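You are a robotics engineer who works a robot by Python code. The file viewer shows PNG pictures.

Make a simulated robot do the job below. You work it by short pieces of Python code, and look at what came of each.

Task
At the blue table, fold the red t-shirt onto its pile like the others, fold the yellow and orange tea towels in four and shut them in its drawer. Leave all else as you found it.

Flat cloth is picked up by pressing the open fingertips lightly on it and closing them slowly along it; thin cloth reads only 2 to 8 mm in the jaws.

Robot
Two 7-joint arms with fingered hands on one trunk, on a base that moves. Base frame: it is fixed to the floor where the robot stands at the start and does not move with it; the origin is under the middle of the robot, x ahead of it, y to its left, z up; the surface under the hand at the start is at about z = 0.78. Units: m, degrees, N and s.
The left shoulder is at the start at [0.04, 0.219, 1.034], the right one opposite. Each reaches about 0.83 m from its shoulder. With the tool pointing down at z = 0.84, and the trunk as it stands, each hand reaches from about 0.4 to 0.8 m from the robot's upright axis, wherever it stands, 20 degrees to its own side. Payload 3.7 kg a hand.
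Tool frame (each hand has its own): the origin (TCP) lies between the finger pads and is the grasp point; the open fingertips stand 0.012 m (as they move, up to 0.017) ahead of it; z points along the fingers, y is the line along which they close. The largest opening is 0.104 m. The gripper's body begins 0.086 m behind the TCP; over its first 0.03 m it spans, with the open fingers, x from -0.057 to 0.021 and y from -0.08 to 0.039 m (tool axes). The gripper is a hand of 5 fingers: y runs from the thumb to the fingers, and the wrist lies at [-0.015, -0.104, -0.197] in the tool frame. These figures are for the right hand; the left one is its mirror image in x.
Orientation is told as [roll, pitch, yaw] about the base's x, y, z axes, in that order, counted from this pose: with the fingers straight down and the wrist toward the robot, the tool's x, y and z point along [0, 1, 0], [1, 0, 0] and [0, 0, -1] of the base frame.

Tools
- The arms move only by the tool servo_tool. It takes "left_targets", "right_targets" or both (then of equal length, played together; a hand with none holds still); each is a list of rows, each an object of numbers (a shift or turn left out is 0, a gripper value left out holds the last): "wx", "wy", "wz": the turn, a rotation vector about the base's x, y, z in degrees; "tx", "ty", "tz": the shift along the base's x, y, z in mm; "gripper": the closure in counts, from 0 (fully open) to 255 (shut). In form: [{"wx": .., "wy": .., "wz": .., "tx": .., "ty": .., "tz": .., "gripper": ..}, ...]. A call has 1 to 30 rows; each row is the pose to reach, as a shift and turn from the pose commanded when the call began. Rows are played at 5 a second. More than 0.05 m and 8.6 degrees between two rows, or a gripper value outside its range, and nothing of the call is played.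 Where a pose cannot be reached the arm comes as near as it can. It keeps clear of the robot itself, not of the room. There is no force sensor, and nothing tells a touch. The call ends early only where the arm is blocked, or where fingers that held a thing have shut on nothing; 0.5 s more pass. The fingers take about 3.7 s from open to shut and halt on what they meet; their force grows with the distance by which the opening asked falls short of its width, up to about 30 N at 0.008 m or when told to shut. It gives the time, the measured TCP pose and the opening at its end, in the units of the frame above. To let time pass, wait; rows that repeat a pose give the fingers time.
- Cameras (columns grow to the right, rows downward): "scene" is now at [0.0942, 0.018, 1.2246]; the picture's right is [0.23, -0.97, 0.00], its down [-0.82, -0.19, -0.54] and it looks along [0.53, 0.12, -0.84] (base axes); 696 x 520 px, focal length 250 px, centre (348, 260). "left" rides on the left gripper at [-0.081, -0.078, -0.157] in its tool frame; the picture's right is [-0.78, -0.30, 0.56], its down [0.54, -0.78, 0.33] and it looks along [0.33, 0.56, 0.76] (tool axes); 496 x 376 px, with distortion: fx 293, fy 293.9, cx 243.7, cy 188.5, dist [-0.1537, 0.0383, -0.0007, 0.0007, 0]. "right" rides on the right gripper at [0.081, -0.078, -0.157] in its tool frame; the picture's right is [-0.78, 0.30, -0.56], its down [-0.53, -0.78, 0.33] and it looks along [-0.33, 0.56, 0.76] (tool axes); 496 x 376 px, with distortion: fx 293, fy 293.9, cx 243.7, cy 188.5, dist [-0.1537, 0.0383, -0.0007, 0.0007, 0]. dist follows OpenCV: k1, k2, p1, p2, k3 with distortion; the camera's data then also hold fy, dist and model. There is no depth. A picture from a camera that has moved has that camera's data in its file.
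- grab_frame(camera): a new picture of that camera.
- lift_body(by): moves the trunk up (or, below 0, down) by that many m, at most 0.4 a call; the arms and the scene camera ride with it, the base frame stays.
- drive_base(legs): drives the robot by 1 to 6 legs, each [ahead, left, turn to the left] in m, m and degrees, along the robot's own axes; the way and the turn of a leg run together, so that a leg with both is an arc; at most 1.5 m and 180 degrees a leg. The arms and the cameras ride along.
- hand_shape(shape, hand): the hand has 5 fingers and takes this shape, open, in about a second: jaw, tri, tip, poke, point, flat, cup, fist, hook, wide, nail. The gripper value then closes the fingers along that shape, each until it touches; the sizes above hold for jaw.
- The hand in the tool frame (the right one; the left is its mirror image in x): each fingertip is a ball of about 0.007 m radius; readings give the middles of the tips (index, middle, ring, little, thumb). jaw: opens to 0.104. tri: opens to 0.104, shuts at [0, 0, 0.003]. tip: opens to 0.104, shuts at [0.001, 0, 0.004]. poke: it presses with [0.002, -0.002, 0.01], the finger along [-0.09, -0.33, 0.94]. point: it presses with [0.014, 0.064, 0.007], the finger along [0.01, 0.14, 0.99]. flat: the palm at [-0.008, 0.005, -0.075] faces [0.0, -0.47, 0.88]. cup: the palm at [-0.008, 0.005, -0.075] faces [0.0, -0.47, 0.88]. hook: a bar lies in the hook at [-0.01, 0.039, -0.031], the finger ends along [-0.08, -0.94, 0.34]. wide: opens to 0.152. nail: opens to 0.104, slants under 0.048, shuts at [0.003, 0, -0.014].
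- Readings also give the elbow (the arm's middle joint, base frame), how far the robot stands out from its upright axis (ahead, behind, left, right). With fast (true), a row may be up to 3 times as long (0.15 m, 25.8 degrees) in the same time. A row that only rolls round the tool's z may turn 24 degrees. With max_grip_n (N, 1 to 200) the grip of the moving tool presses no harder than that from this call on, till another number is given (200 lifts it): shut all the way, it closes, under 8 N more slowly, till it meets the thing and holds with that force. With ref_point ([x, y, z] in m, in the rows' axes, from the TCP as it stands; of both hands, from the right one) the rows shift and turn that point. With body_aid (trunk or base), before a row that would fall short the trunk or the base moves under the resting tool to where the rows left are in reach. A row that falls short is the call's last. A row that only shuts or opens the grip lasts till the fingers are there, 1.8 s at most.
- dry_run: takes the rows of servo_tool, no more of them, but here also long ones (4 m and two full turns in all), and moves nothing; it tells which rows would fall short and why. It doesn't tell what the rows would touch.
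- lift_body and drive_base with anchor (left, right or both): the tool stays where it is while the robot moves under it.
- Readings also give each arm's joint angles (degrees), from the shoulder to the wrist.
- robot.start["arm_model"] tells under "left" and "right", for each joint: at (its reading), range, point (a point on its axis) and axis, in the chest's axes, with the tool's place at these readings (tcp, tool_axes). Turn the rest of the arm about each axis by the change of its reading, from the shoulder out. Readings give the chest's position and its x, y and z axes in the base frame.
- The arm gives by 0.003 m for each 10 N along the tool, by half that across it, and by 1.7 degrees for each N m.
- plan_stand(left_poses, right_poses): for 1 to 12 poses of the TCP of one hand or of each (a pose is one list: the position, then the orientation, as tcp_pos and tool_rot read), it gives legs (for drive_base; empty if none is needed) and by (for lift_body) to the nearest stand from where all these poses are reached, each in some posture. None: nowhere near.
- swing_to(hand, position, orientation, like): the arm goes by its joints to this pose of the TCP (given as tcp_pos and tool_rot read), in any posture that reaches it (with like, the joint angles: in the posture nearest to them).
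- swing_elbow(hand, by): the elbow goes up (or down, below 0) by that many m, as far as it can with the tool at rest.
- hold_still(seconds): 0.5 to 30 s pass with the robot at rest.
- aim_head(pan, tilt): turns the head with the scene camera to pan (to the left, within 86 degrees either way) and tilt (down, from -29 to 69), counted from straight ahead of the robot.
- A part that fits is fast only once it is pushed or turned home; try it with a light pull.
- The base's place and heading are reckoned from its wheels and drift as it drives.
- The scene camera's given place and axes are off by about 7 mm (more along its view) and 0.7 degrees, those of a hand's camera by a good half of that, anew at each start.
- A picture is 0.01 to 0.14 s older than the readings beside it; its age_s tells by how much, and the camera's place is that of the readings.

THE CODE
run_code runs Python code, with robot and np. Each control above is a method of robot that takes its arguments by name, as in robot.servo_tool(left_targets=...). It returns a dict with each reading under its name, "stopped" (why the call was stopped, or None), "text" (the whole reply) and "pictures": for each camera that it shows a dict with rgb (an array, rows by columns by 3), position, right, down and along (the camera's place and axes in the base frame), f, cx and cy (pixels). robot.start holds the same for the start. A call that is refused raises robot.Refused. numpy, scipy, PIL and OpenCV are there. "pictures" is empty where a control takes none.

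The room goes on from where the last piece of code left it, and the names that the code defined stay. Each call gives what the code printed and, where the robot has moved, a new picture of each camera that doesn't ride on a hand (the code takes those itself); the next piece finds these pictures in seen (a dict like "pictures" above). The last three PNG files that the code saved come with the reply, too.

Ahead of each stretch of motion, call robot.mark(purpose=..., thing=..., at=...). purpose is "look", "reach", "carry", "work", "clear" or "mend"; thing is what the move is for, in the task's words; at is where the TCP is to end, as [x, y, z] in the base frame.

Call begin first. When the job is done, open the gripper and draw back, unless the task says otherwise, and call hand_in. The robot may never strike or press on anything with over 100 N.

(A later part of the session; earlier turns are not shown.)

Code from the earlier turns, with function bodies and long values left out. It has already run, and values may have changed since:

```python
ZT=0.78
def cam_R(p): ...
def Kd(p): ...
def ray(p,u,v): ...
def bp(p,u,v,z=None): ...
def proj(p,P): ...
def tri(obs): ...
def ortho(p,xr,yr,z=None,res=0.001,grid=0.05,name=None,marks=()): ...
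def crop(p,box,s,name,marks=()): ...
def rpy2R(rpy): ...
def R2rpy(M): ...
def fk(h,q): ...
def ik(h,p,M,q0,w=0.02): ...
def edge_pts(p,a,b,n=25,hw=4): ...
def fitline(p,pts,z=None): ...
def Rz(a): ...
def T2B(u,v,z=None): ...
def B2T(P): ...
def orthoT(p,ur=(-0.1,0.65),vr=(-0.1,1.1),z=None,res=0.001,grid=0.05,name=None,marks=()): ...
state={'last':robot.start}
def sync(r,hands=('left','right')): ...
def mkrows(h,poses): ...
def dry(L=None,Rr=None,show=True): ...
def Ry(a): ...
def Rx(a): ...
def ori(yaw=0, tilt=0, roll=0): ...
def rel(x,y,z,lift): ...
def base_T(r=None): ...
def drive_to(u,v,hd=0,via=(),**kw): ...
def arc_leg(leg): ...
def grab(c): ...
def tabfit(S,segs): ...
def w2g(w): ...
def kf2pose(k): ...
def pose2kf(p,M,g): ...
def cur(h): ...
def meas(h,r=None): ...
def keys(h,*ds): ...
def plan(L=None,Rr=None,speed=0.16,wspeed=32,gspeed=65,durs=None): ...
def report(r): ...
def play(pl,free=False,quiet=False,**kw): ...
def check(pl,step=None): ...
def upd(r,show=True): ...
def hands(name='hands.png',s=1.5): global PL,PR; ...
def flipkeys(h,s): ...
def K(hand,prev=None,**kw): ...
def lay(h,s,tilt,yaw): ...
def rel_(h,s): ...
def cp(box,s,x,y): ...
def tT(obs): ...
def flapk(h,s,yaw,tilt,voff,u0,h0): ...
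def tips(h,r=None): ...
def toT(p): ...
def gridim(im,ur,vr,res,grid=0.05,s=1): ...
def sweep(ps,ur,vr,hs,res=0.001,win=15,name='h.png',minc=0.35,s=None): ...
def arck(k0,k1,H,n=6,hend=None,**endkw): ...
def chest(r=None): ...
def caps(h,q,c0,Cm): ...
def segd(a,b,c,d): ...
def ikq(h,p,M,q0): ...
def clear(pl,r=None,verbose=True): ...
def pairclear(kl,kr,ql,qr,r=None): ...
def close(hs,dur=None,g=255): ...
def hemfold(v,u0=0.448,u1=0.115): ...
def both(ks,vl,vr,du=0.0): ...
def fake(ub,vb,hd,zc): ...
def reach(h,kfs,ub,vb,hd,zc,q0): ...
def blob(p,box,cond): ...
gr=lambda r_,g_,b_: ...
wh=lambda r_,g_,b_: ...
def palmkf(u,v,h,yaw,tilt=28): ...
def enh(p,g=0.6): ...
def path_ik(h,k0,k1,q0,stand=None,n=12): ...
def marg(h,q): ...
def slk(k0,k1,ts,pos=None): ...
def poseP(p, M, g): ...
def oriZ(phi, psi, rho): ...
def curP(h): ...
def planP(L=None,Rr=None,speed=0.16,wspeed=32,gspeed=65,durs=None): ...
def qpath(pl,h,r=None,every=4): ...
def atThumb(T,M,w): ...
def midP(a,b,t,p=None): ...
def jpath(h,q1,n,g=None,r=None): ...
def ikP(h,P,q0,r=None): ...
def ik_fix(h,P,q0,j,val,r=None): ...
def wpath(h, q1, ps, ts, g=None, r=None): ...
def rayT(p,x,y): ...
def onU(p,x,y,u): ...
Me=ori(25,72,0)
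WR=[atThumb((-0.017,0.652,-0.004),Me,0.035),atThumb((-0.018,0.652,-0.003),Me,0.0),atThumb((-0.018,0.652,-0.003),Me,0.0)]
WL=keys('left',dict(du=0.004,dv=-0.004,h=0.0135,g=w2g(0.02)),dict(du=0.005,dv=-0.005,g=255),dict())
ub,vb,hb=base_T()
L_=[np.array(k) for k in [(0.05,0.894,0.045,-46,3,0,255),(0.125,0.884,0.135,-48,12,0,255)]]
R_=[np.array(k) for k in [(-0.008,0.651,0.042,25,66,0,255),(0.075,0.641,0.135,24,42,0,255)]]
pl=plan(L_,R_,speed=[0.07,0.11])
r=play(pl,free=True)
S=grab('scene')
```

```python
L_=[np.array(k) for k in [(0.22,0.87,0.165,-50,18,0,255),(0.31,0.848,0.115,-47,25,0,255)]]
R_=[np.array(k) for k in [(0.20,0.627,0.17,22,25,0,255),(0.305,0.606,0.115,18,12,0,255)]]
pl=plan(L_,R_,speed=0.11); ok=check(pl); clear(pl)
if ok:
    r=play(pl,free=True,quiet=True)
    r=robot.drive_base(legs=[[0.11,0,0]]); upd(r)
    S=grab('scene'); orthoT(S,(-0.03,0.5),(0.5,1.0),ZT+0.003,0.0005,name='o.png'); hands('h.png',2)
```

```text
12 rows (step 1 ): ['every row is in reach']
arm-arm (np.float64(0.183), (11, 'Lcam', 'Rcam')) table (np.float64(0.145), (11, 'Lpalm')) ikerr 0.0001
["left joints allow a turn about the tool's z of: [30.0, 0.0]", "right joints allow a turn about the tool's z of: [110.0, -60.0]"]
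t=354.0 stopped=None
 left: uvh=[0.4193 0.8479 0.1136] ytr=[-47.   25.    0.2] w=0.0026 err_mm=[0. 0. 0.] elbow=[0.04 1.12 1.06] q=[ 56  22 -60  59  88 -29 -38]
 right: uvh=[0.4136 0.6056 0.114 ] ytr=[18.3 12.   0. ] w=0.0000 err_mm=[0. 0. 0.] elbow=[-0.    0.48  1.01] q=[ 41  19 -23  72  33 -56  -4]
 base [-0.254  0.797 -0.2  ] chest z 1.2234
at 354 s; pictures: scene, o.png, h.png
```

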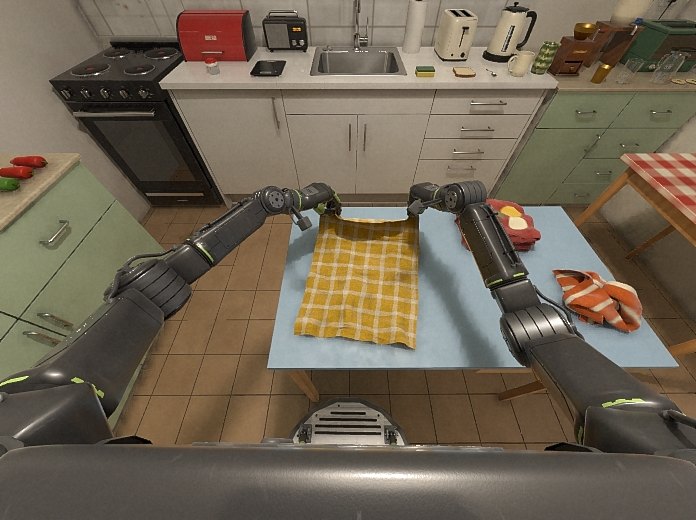

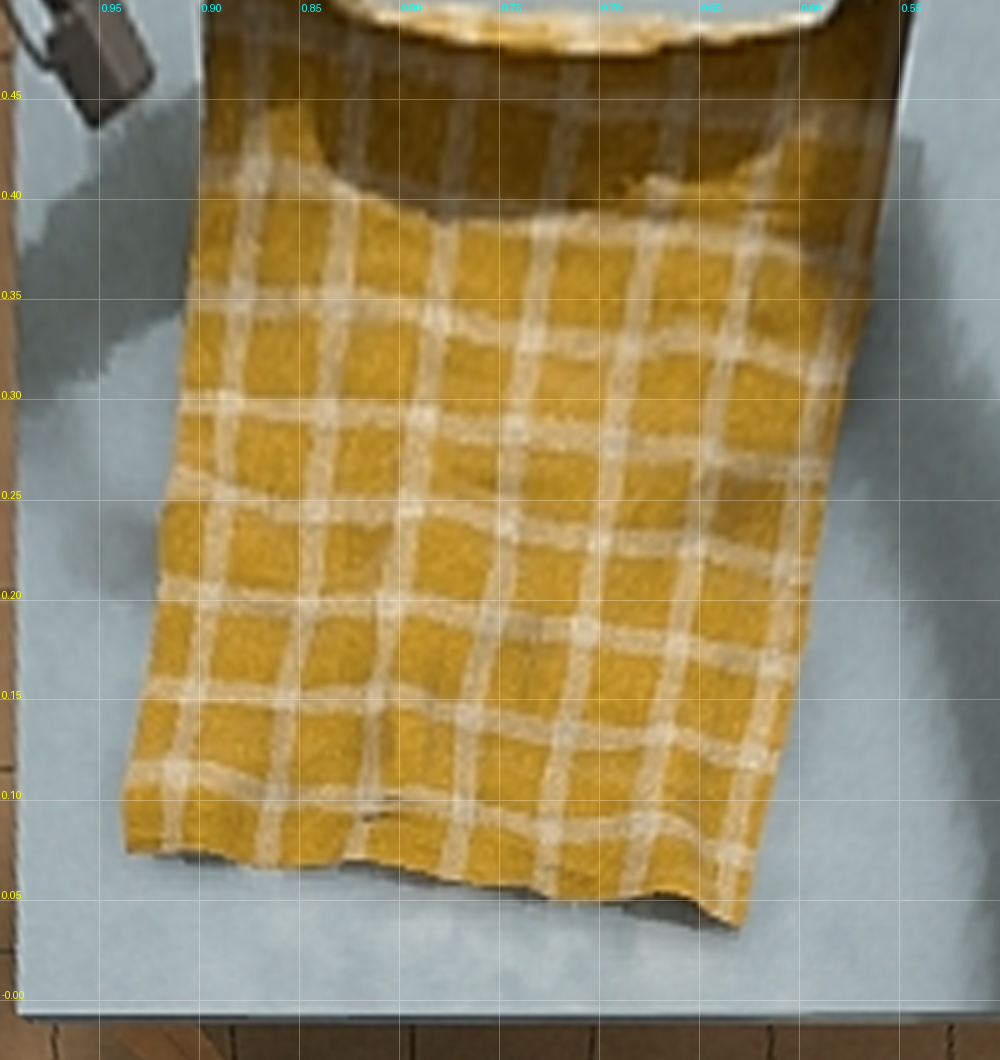

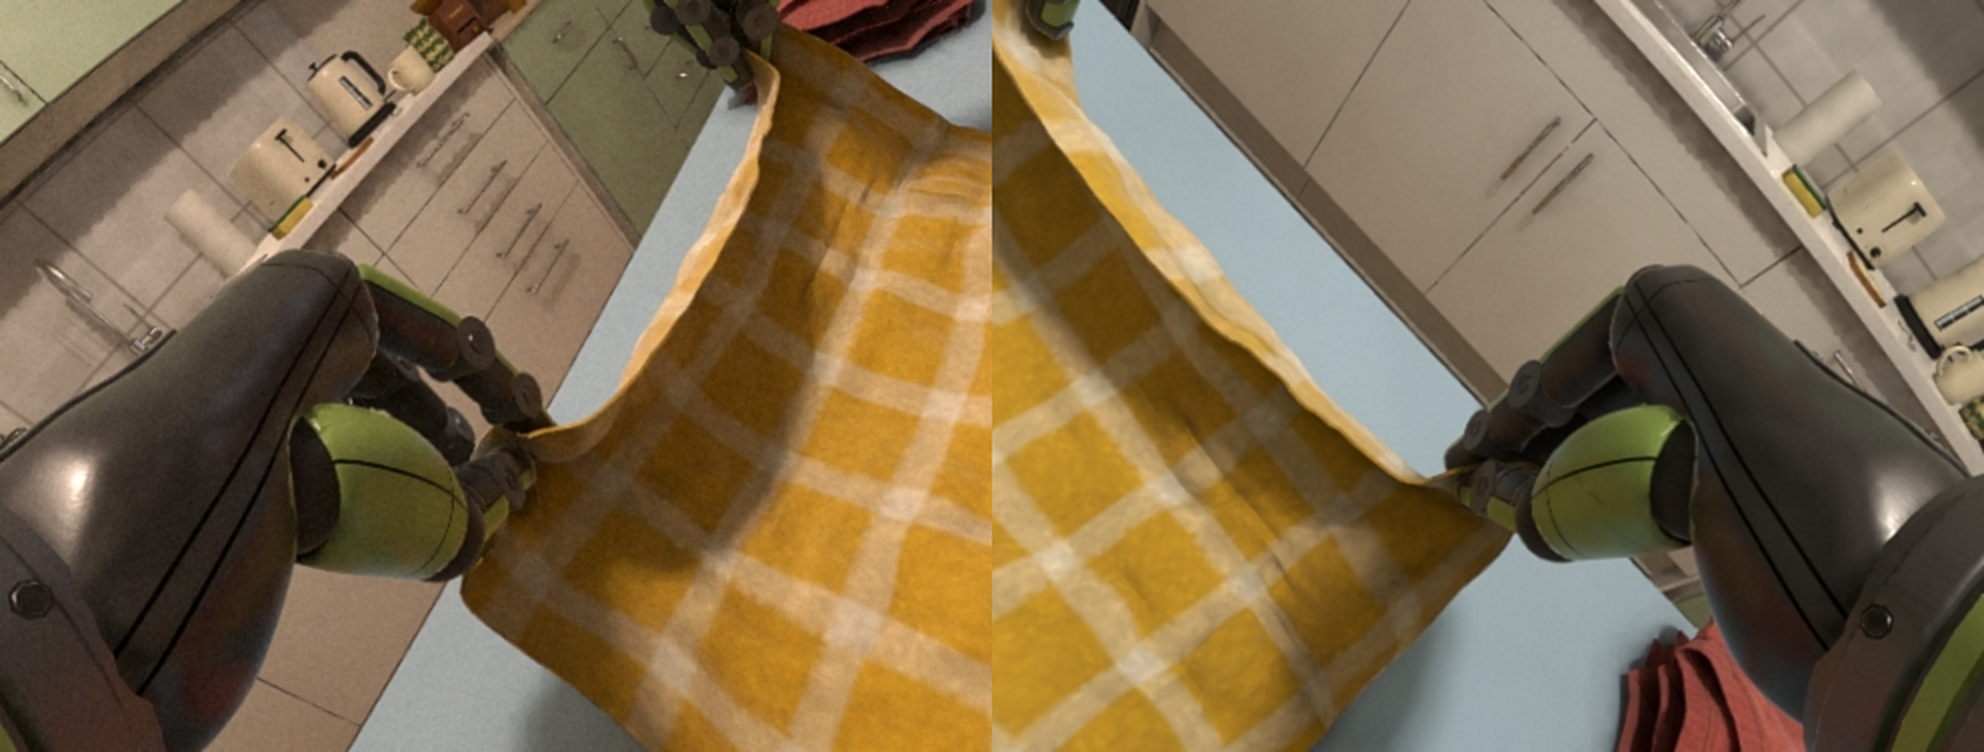

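```python
robot.mark(purpose='work',thing='yellow tea towel',at=T2B(0.09,0.77,ZT+0.02).round(3).tolist())
L_=[np.array(k) for k in [(0.405,0.850,0.083,-47,22,0,255),(0.36,0.857,0.056,-48,15,0,255),(0.26,0.872,0.055,-49,8,0,255)]]
R_=[np.array(k) for k in [(0.395,0.608,0.083,18,14,0,255),(0.342,0.616,0.056,18,22,0,255),(0.226,0.632,0.055,18,36,0,255)]]
pl=plan(L_,R_,speed=[0.07,0.08,0.09]); ok=check(pl); clear(pl)
if ok:
    r=play(pl,free=True,quiet=True)
    r=robot.drive_base(legs=[[-0.11,0.015,0]]); upd(r)
    S=grab('scene'); orthoT(S,(-0.03,0.4),(0.5,1.0),ZT+0.003,0.0005,name='o.png'); hands('h.png',2)
```

```text
13 rows (step 1 ): ['every row is in reach']
arm-arm (np.float64(0.175), (4, 'Lcam', 'Rcam')) table (np.float64(0.076), (12, 'Rpalm')) ikerr 0.0003
["left joints allow a turn about the tool's z of: [160.0, -130.0]", "right joints allow a turn about the tool's z of: [30.0, -40.0]"]
t=359.0 stopped=None
 left: uvh=[0.1483 0.8882 0.0556] ytr=[-48.9   8.    0.1] w=0.0026 err_mm=[0. 0. 0.] elbow=[-0.12  1.21  1.05] q=[ 48  38 -69  94  55 -40   3]
 right: uvh=[0.1152 0.6479 0.0557] ytr=[18.1 36.  -0.2] w=0.0000 err_mm=[0. 0. 0.] elbow=[-0.35  0.48  0.93] q=[ -9  21 -13 110  16 -22   2]
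 base [-0.36   0.813  0.   ] chest z 1.2238
at 359 s; pictures: scene, o.png, h.png
```

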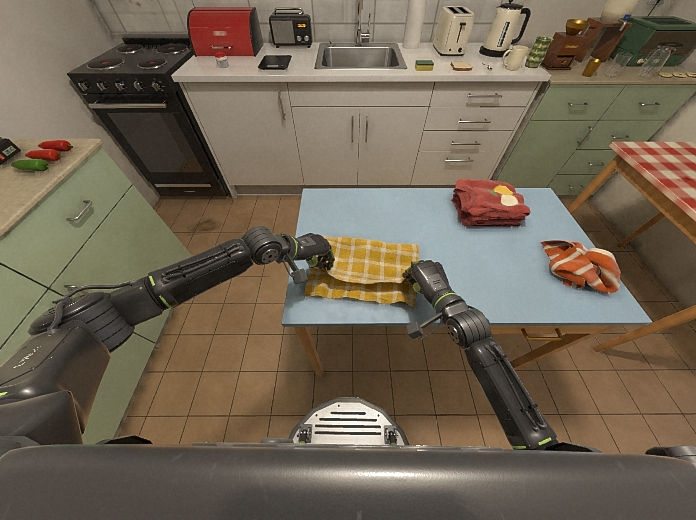

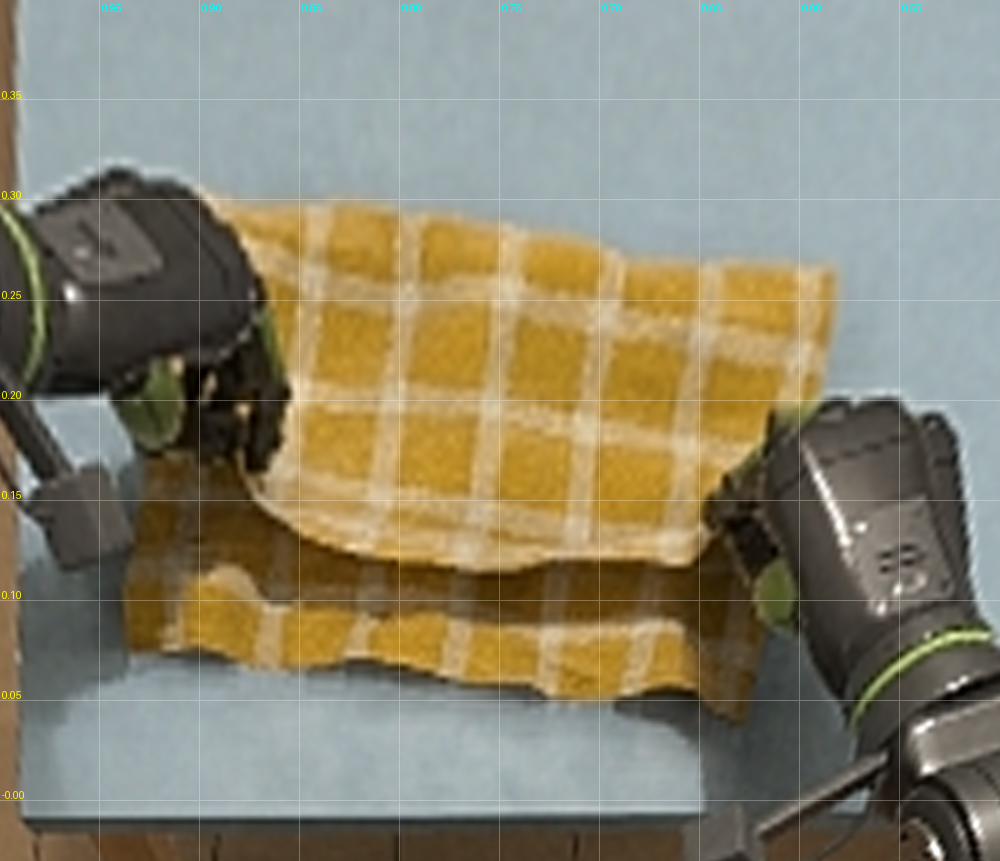

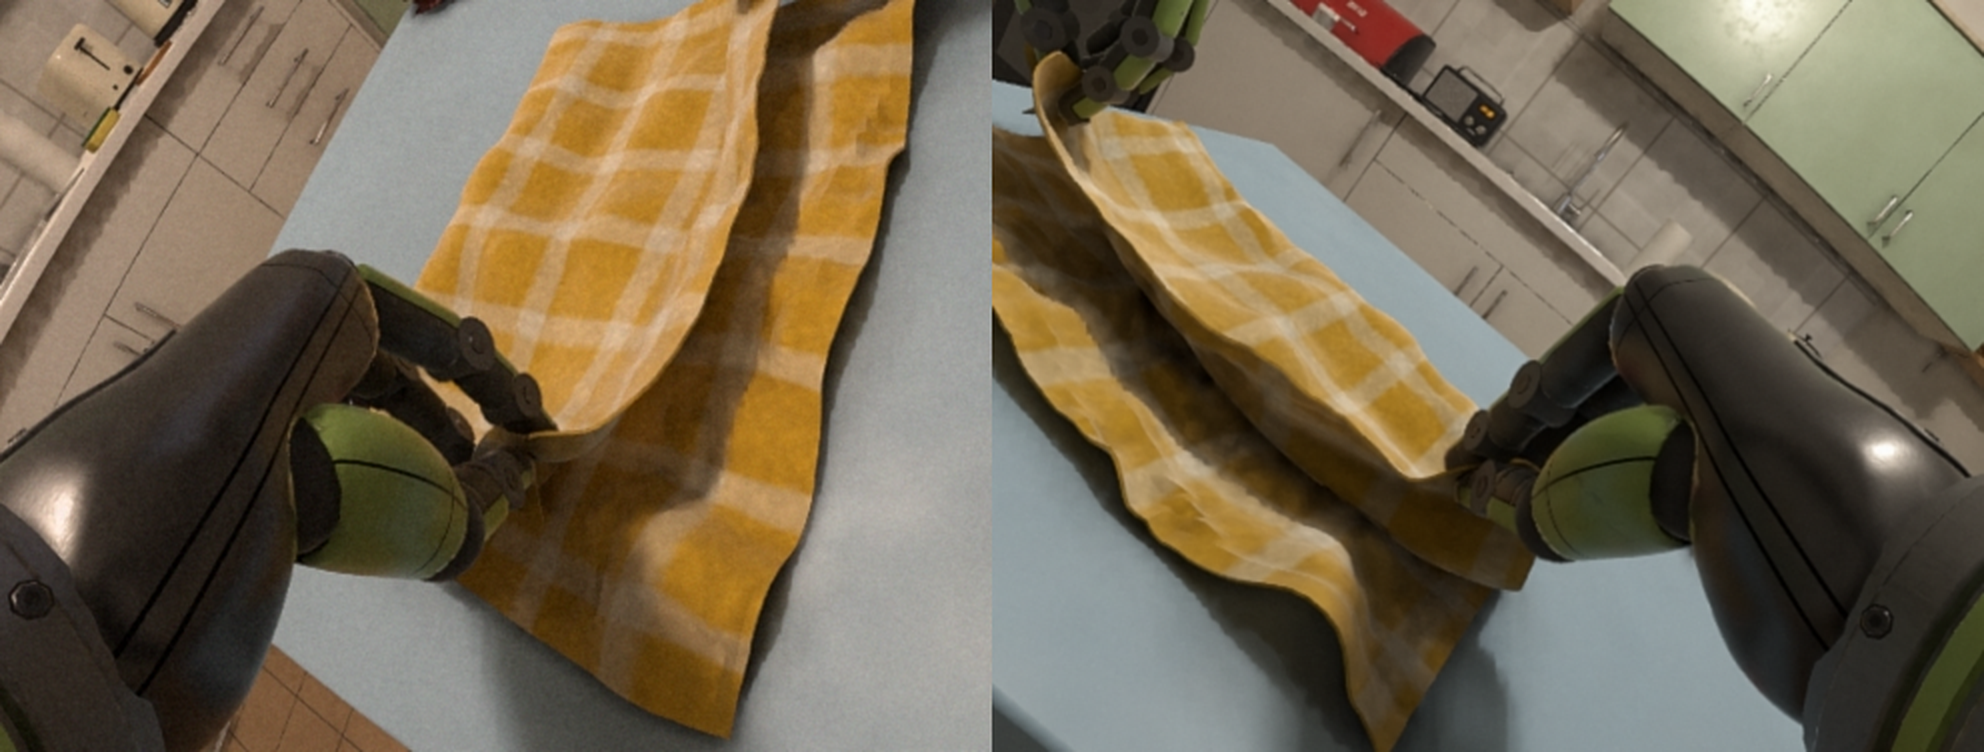

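```python
L_=[np.array(k) for k in [(0.125,0.891,0.033,-49,5,0,255),(0.112,0.892,0.0138,-49,3,0,255)]]
R_=[np.array(k) for k in [(0.09,0.651,0.038,18,38,0,255),(0.074,0.653,0.027,18,38,0,255)]]
r=play(plan(L_,R_,speed=[0.06,0.04]))
robot.mark(purpose='clear',thing='yellow tea towel',at=T2B(0.03,0.64,ZT+0.04).round(3).tolist())
L_=keys('left',dict(du=-0.003,dv=0.003,g=w2g(0.008)),dict(du=-0.004,dv=0.005,g=w2g(0.02)),dict(du=-0.005,dv=0.005,g=w2g(0.034)))
R_=keys('right',dict(g=w2g(0.02),dh=0.002),dict(du=-0.02,dv=-0.006,dh=0.002),dict(du=-0.025,dv=-0.008,dh=0.008))
r=play(plan(L_,R_,durs=[1.0,0.7,0.7]))
hands('h.png',2); S=grab('scene'); orthoT(S,(-0.03,0.33),(0.54,1.0),ZT+0.008,0.0004,name='o.png')
```

```text
["left joints allow a turn about the tool's z of: [160.0, -130.0]", "right joints allow a turn about the tool's z of: [20.0, -110.0]"]
t=361.0 stopped=None
 left: uvh=[0.1128 0.8916 0.0148] ytr=[-48.9   3.3   0.2] w=0.0026 err_mm=[ 0.8 -0.4  1. ] elbow=[-0.14  1.21  1.04] q=[ 43  38 -70  95  48 -42   7]
 right: uvh=[0.0739 0.6528 0.0269] ytr=[18.  38.1  0. ] w=0.0000 err_mm=[-0.1 -0.2 -0.1] elbow=[-0.4   0.49  0.93] q=[-18  20 -13 109  14 -12   1]
["left joints allow a turn about the tool's z of: [170.0, -130.0]", "right joints allow a turn about the tool's z of: [30.0, -100.0]"]
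t=364.9 stopped=None
 left: uvh=[0.1008 0.9033 0.0172] ytr=[-48.9   3.2   0.2] w=0.0368 err_mm=[ 0.8 -1.7  3.4] elbow=[-0.15  1.22  1.04] q=[ 42  41 -70  98  48 -42   8]
 right: uvh=[0.029  0.6385 0.0396] ytr=[18.  38.2  0. ] w=0.0203 err_mm=[-0.  -0.5  0.6] elbow=[-0.44  0.47  0.95] q=[-27  22 -10 117  14 -10   1]
at 365 s; pictures: scene, h.png, o.png
```

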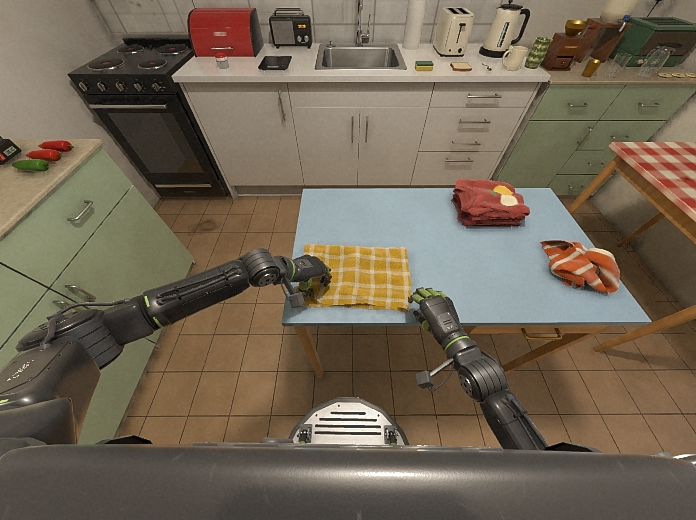

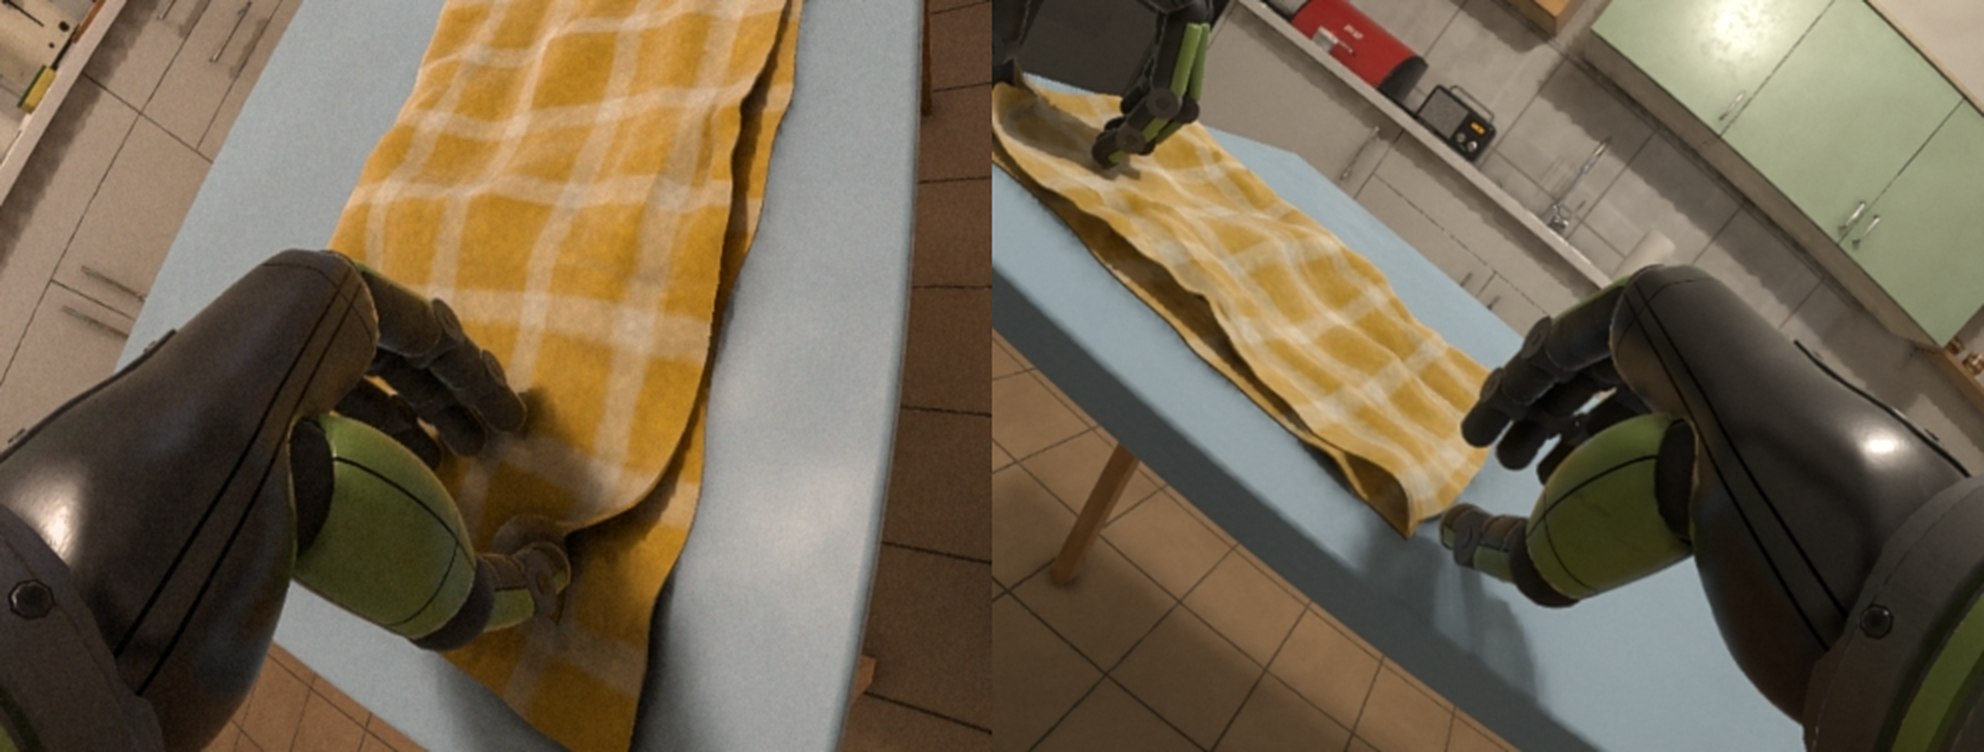

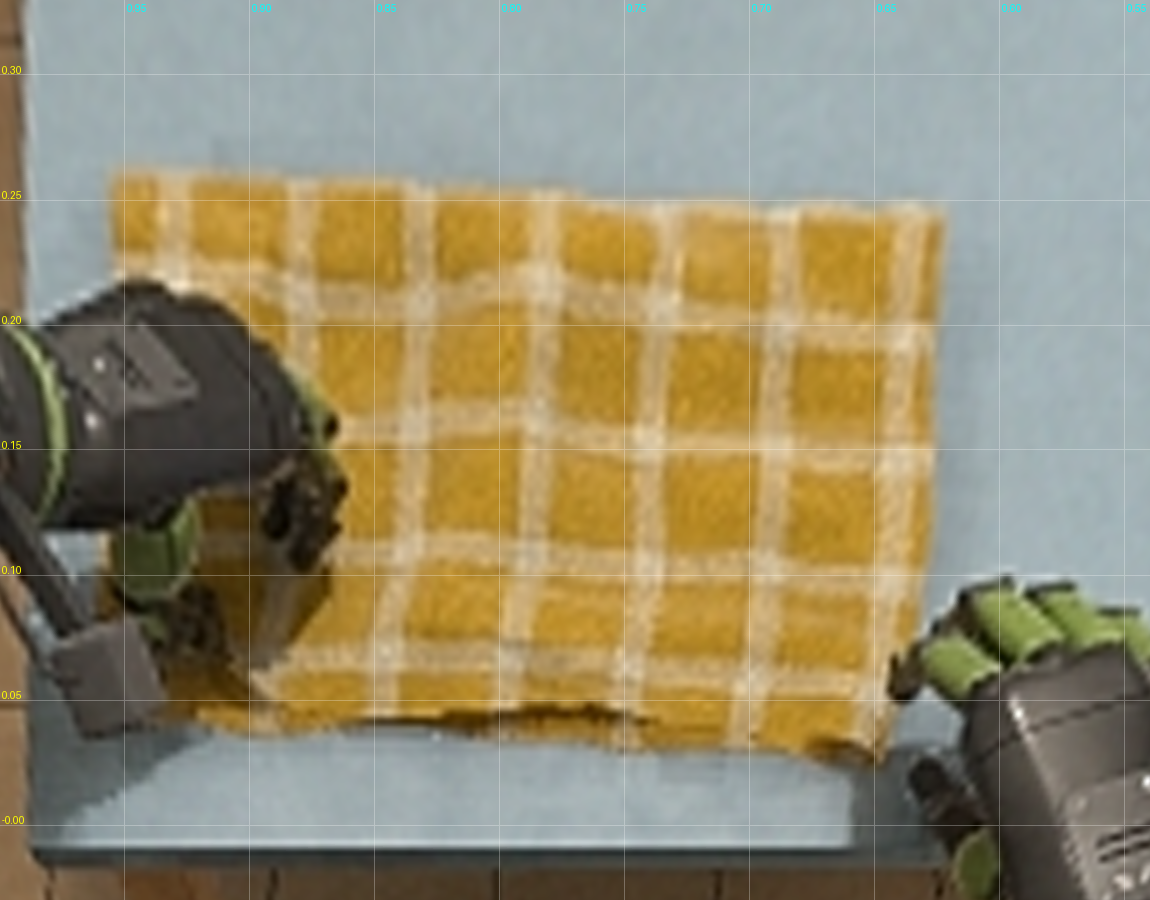

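```python
MR=ori(55,15,0); ML=ori(-65,15,0); w=0.03
R0_=np.array([0.14,0.693]); L0_=np.array([0.148,0.90])
WR=[atThumb((0.09,0.675,0.05),ori(38,24,0),w),atThumb((*R0_,0.028),MR,w),atThumb((*R0_,0.0078),MR,w)]
WL=keys('left',dict(),dict(),dict(tilt=0.5,h=0.0128))
robot.mark(purpose='work',thing='yellow tea towel',at=T2B(0.14,0.70,ZT+0.015).round(3).tolist())
pl=planP(WL,WR,speed=[0.1,0.1,0.04]); clear(pl); r=play(pl)
print(tips('left').round(3),tips('right').round(3))
WL=keys('left',dict(du=-0.0085,dv=0.0098,g=w2g(0.061)))
r=play(plan(WL,None,durs=[1.4]))
PL=grab('left'); crop(enh(PL,0.55),(170,130,380,376),4,'c2.png')
S=grab('scene'); orthoT(S,(-0.03,0.33),(0.54,1.0),ZT+0.008,0.0005,name='o.png')
```

```text
arm-arm (np.float64(0.125), (10, 'Lfingers', 'Rfingers')) table (np.float64(0.051), (10, 'Rpalm')) ikerr 0.0002
["left joints allow a turn about the tool's z of: [170.0, -120.0]", "right joints allow a turn about the tool's z of: [110.0, -150.0]"]
t=367.4 stopped=None
 left: uvh=[0.1001 0.9048 0.0157] ytr=[-49.3   0.6   0. ] w=0.0342 err_mm=[ 0.1 -0.2  2.9] elbow=[-0.14  1.22  1.04] q=[ 44  40 -71  98  50 -45   7]
 right: uvh=[0.1523 0.7092 0.0187] ytr=[54.9 15.1 -0. ] w=0.0307 err_mm=[ 0.4 -0.7  3.3] elbow=[-0.17  0.42  1.01] q=[ 33  36 -51  85  73 -36 -34]
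[[0.111 0.882 0.011]
 [0.124 0.894 0.012]
 [0.138 0.904 0.016]
 [0.15  0.912 0.028]
 [0.085 0.922 0.013]] [[0.16  0.73  0.021]
 [0.173 0.721 0.021]
 [0.187 0.71  0.024]
 [0.199 0.701 0.036]
 [0.14  0.693 0.01 ]]
["left joints allow a turn about the tool's z of: [170.0, -120.0]"]
t=369.4 stopped=None
 left: uvh=[0.092  0.9141 0.0151] ytr=[-49.3   0.5  -0.1] w=0.0449 err_mm=[ 0.5 -0.7  2.3] elbow=[-0.15  1.23  1.05] q=[ 43  42 -70  99  50 -44   7]
 right: uvh=[0.1523 0.7102 0.0193] ytr=[54.9 15.1 -0. ] w=0.0299 err_mm=[0.4 0.2 3.9] elbow=[-0.17  0.42  1.01] q=[ 33  36 -51  85  73 -36 -34]
at 370 s; pictures: scene, c2.png, o.png
```

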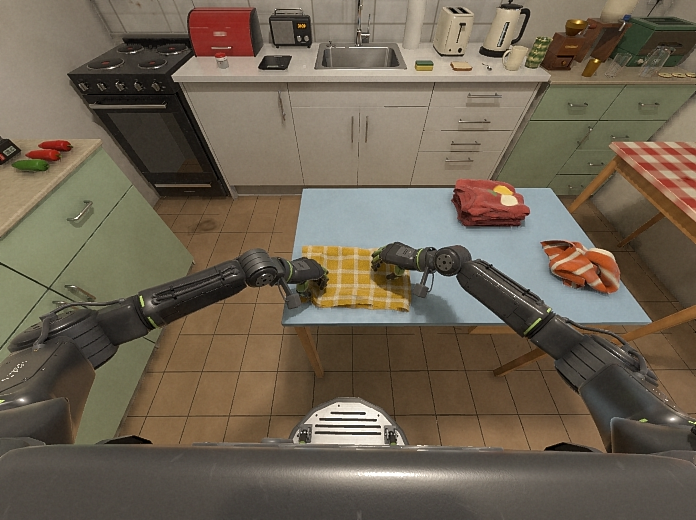

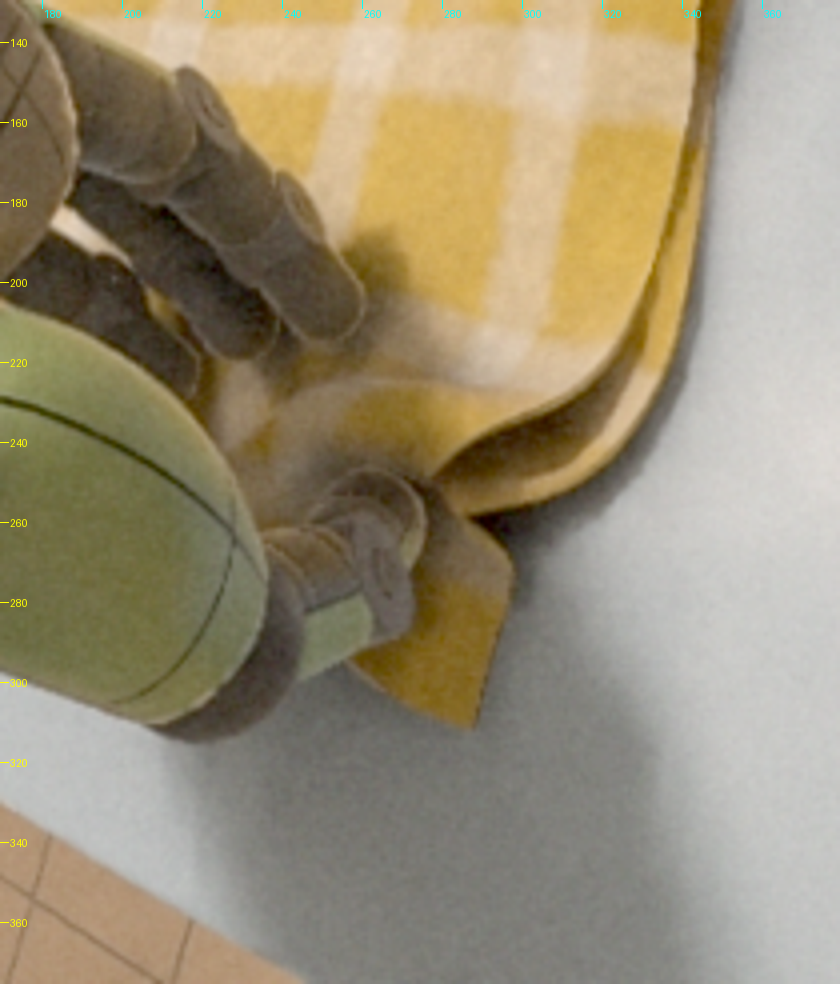

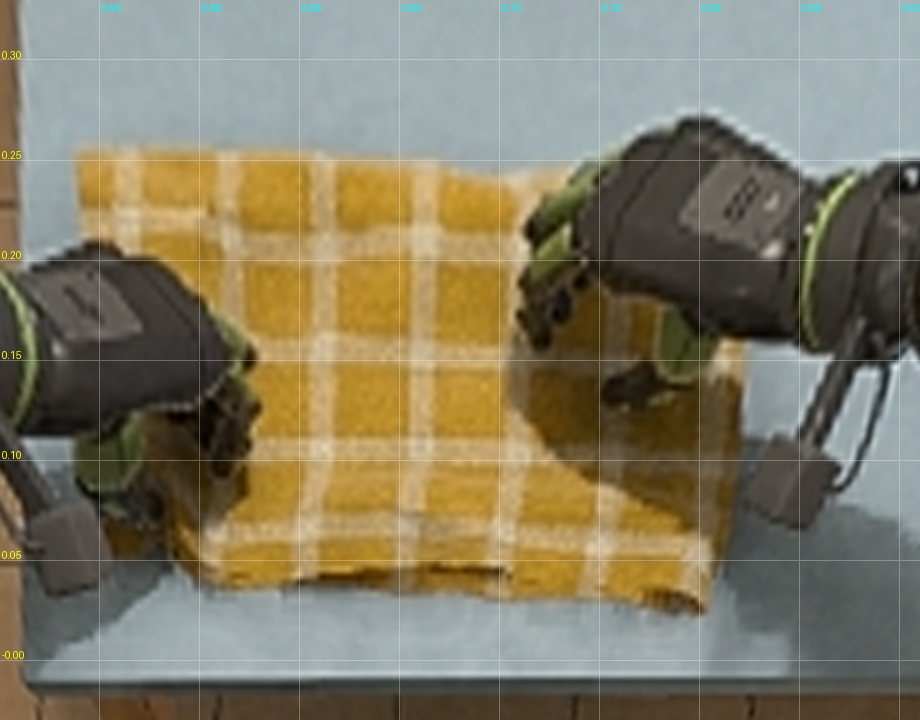

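```python
print(tips('left').round(3), state['last']['left_fingertips'])
WL=[K('left',dh=0.016,g=w2g(0.045)),atThumb((0.135,0.905,0.035),ML,w)]
pl=planP(WL,None,speed=[0.05,0.08]); clear(pl); r=play(pl,free=True)
PL=grab('left'); crop(enh(PL,0.55),(170,130,440,376),4,'c2.png')
S=grab('scene'); orthoT(S,(-0.03,0.33),(0.54,1.0),ZT+0.008,0.0005,name='o.png')
```

```text
[[0.105 0.891 0.013]
 [0.123 0.895 0.012]
 [0.134 0.907 0.015]
 [0.147 0.915 0.027]
 [0.078 0.928 0.014]] [[-0.0054, 0.0262, 0.002], [0.011, 0.0343, 0.0031], [0.0278, 0.0328, 0.0002], [0.0427, 0.0355, -0.0118], [-0.0011, -0.0199, 0.0011]]
arm-arm (np.float64(0.104), (6, 'Lfingers', 'Rfingers')) table (np.float64(0.056), (0, 'Rpalm')) ikerr 0.0001
["left joints allow a turn about the tool's z of: [140.0, 0.0]"]
t=372.0 stopped=None
 left: uvh=[0.144  0.8861 0.043 ] ytr=[-65.1  15.3  -0.2] w=0.0273 err_mm=[ 0.2 -0.1  0.4] elbow=[-0.13  1.21  1.05] q=[ 47  39 -69  85  90 -34 -42]
 right: uvh=[0.1527 0.7104 0.0194] ytr=[54.9 15.1 -0. ] w=0.0304 err_mm=[0.8 0.4 4. ] elbow=[-0.17  0.42  1.01] q=[ 33  36 -51  85  73 -36 -34]
at 372 s; pictures: scene, c2.png, o.png
```

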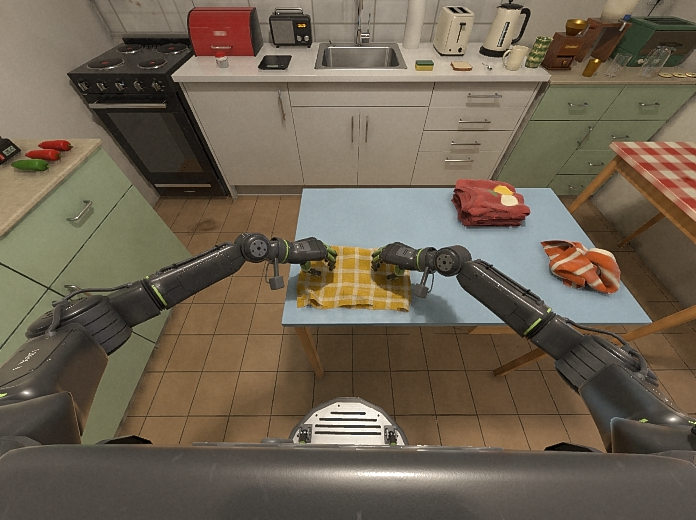

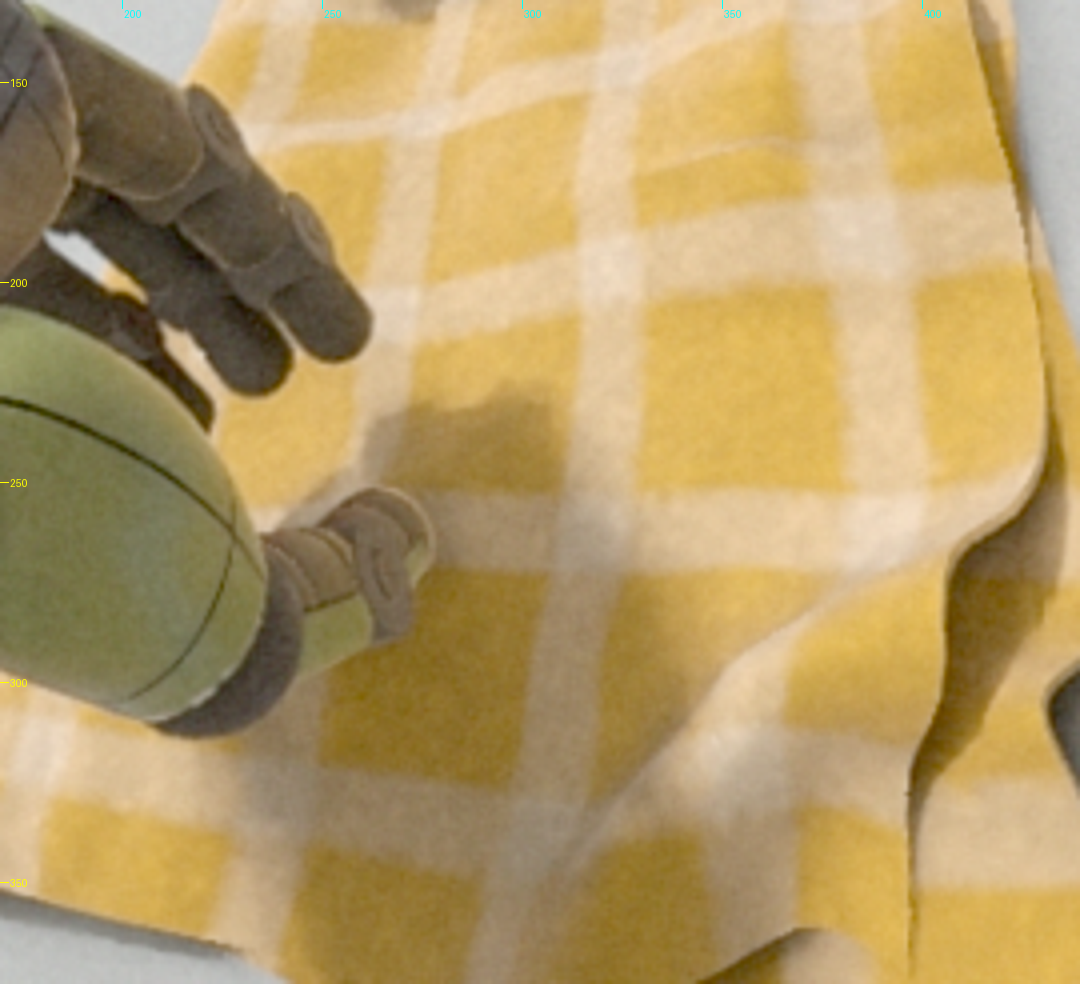

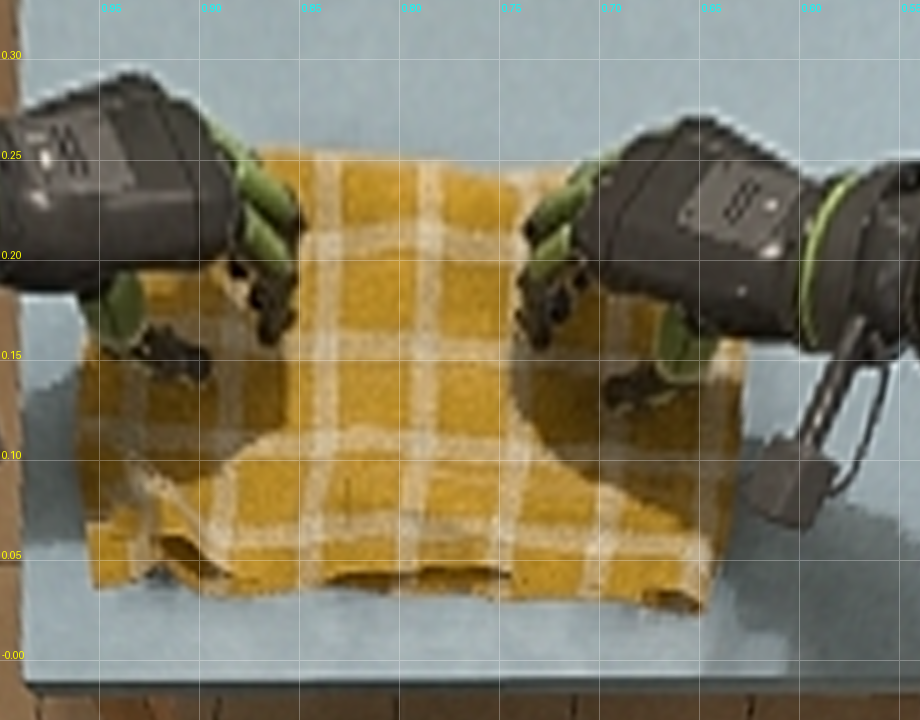

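```python
L0_=np.array([0.148,0.905]); d0=L0_-R0_
def rot2(a,v): a=np.radians(a); return np.array([np.cos(a)*v[0]-np.sin(a)*v[1],np.sin(a)*v[0]+np.cos(a)*v[1]])
steps=[(0,(0.144,0.799)),(-20,(0.148,0.785)),(-42,(0.15,0.772)),(-65,(0.143,0.767)),(-85,(0.128,0.765))]
WL=[];WR=[]
for a,c in steps:
    d=rot2(a,d0)/2; t=-a/85
    WL.append(atThumb((*(np.array(c)+d),0.0092),ori(-65-12*t,15,0),w)); WR.append(atThumb((*(np.array(c)-d),0.0085),ori(55+10*t,15,0),w))
pl=planP(WL,WR,speed=[0.04,0.055,0.06,0.06,0.055]); ok=check(pl); c=clear(pl); qpath(pl,'left',every=8); qpath(pl,'right',every=8)
```

```text
20 rows (step 1 ): ['left hand would fall short: row 19, 20 (row 19: the arm is stretched; short by 0.01 m and 1.0 degrees; the last pose is in reach with the trunk moved by -0.15 m; with body_aid the robot looks for a place from which the rows are in reach)']
arm-arm (np.float64(0.058), (19, 'Lcam', 'Rfingers')) table (np.float64(0.051), (0, 'Rpalm')) ikerr 0.003
left 7 [ 49.  25. -65.  62. 100. -40. -61.] 0.0 [-0.09  1.15  1.04]
left 15 [ 59.  -1. -59.  18. 108. -52. -86.] 0.0001 [-0.04  1.01  1.07]
left 19 [ 62.  -9. -58.   8. 109. -52. -92.] 0.003 [-0.04  0.96  1.09]
right 7 [ 29.  40. -51.  91.  74. -36. -35.] 0.0001 [-0.19  0.4   1.01]
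right 15 [ 24.  41. -53. 102.  64. -36. -27.] 0.0003 [-0.21  0.4   1.  ]
right 19 [ 23.  37. -55. 105.  57. -38. -22.] 0.0001 [-0.21  0.41  0.99]
at 372 s; pictures: scene
```

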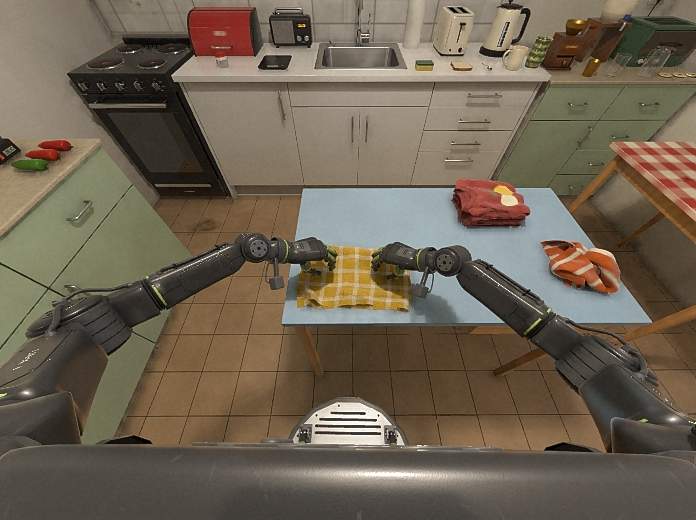

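```python
L0_=np.array([0.147,0.893]); d0=L0_-R0_
steps=[(0,(0.1435,0.793)),(-20,(0.147,0.785)),(-42,(0.148,0.777)),(-65,(0.139,0.774)),(-85,(0.122,0.773))]
WL=[];WR=[]
for a,c in steps:
    d=rot2(a,d0)/2; t=-a/85
    WL.append(atThumb((*(np.array(c)+d),0.0092),ori(-65+3*t,15,0),w)); WR.append(atThumb((*(np.array(c)-d),0.0085),ori(55+10*t,15,0),w))
pl=planP(WL,WR,speed=[0.04,0.055,0.06,0.06,0.055]); ok=check(pl); c=clear(pl); qpath(pl,'left',every=8)
if ok and c[0]>0.02:
    robot.mark(purpose='work',thing='yellow tea towel',at=T2B(0.12,0.77,ZT+0.015).round(3).tolist())
    r=play(pl); hands('h.png',2); S=grab('scene'); orthoT(S,(-0.07,0.36),(0.54,1.0),ZT+0.008,0.0005,name='o.png')
```

```text
19 rows (step 1 ): ['every row is in reach']
arm-arm (np.float64(0.027), (18, 'Lcam', 'Rfingers')) table (np.float64(0.051), (0, 'Rpalm')) ikerr 0.0003
left 7 [ 49.  26. -67.  65.  96. -36. -53.] 0.0 [-0.1   1.15  1.04]
left 15 [ 54.  10. -67.  45.  96. -35. -56.] 0.0001 [-0.06  1.07  1.04]
left 18 [ 54.   8. -69.  47.  93. -32. -50.] 0.0001 [-0.06  1.06  1.04]
["left joints allow a turn about the tool's z of: [20.0, 0.0]", "right joints allow a turn about the tool's z of: [80.0, -240.0]"]
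t=376.3 stopped=None
 left: uvh=[0.2337 0.7593 0.0212] ytr=[-61.8  14.6   0.3] w=0.0296 err_mm=[ 2.  -0.6  4.4] elbow=[-0.06  1.06  1.05] q=[ 54   8 -70  48  90 -33 -47]
 right: uvh=[0.0317 0.7854 0.0187] ytr=[65.2 15.  -0.2] w=0.0304 err_mm=[ 0.8 -1.1  2.6] elbow=[-0.21  0.42  0.98] q=[ 23  36 -55 105  55 -39 -21]
at 376 s; pictures: scene, h.png, o.png
```

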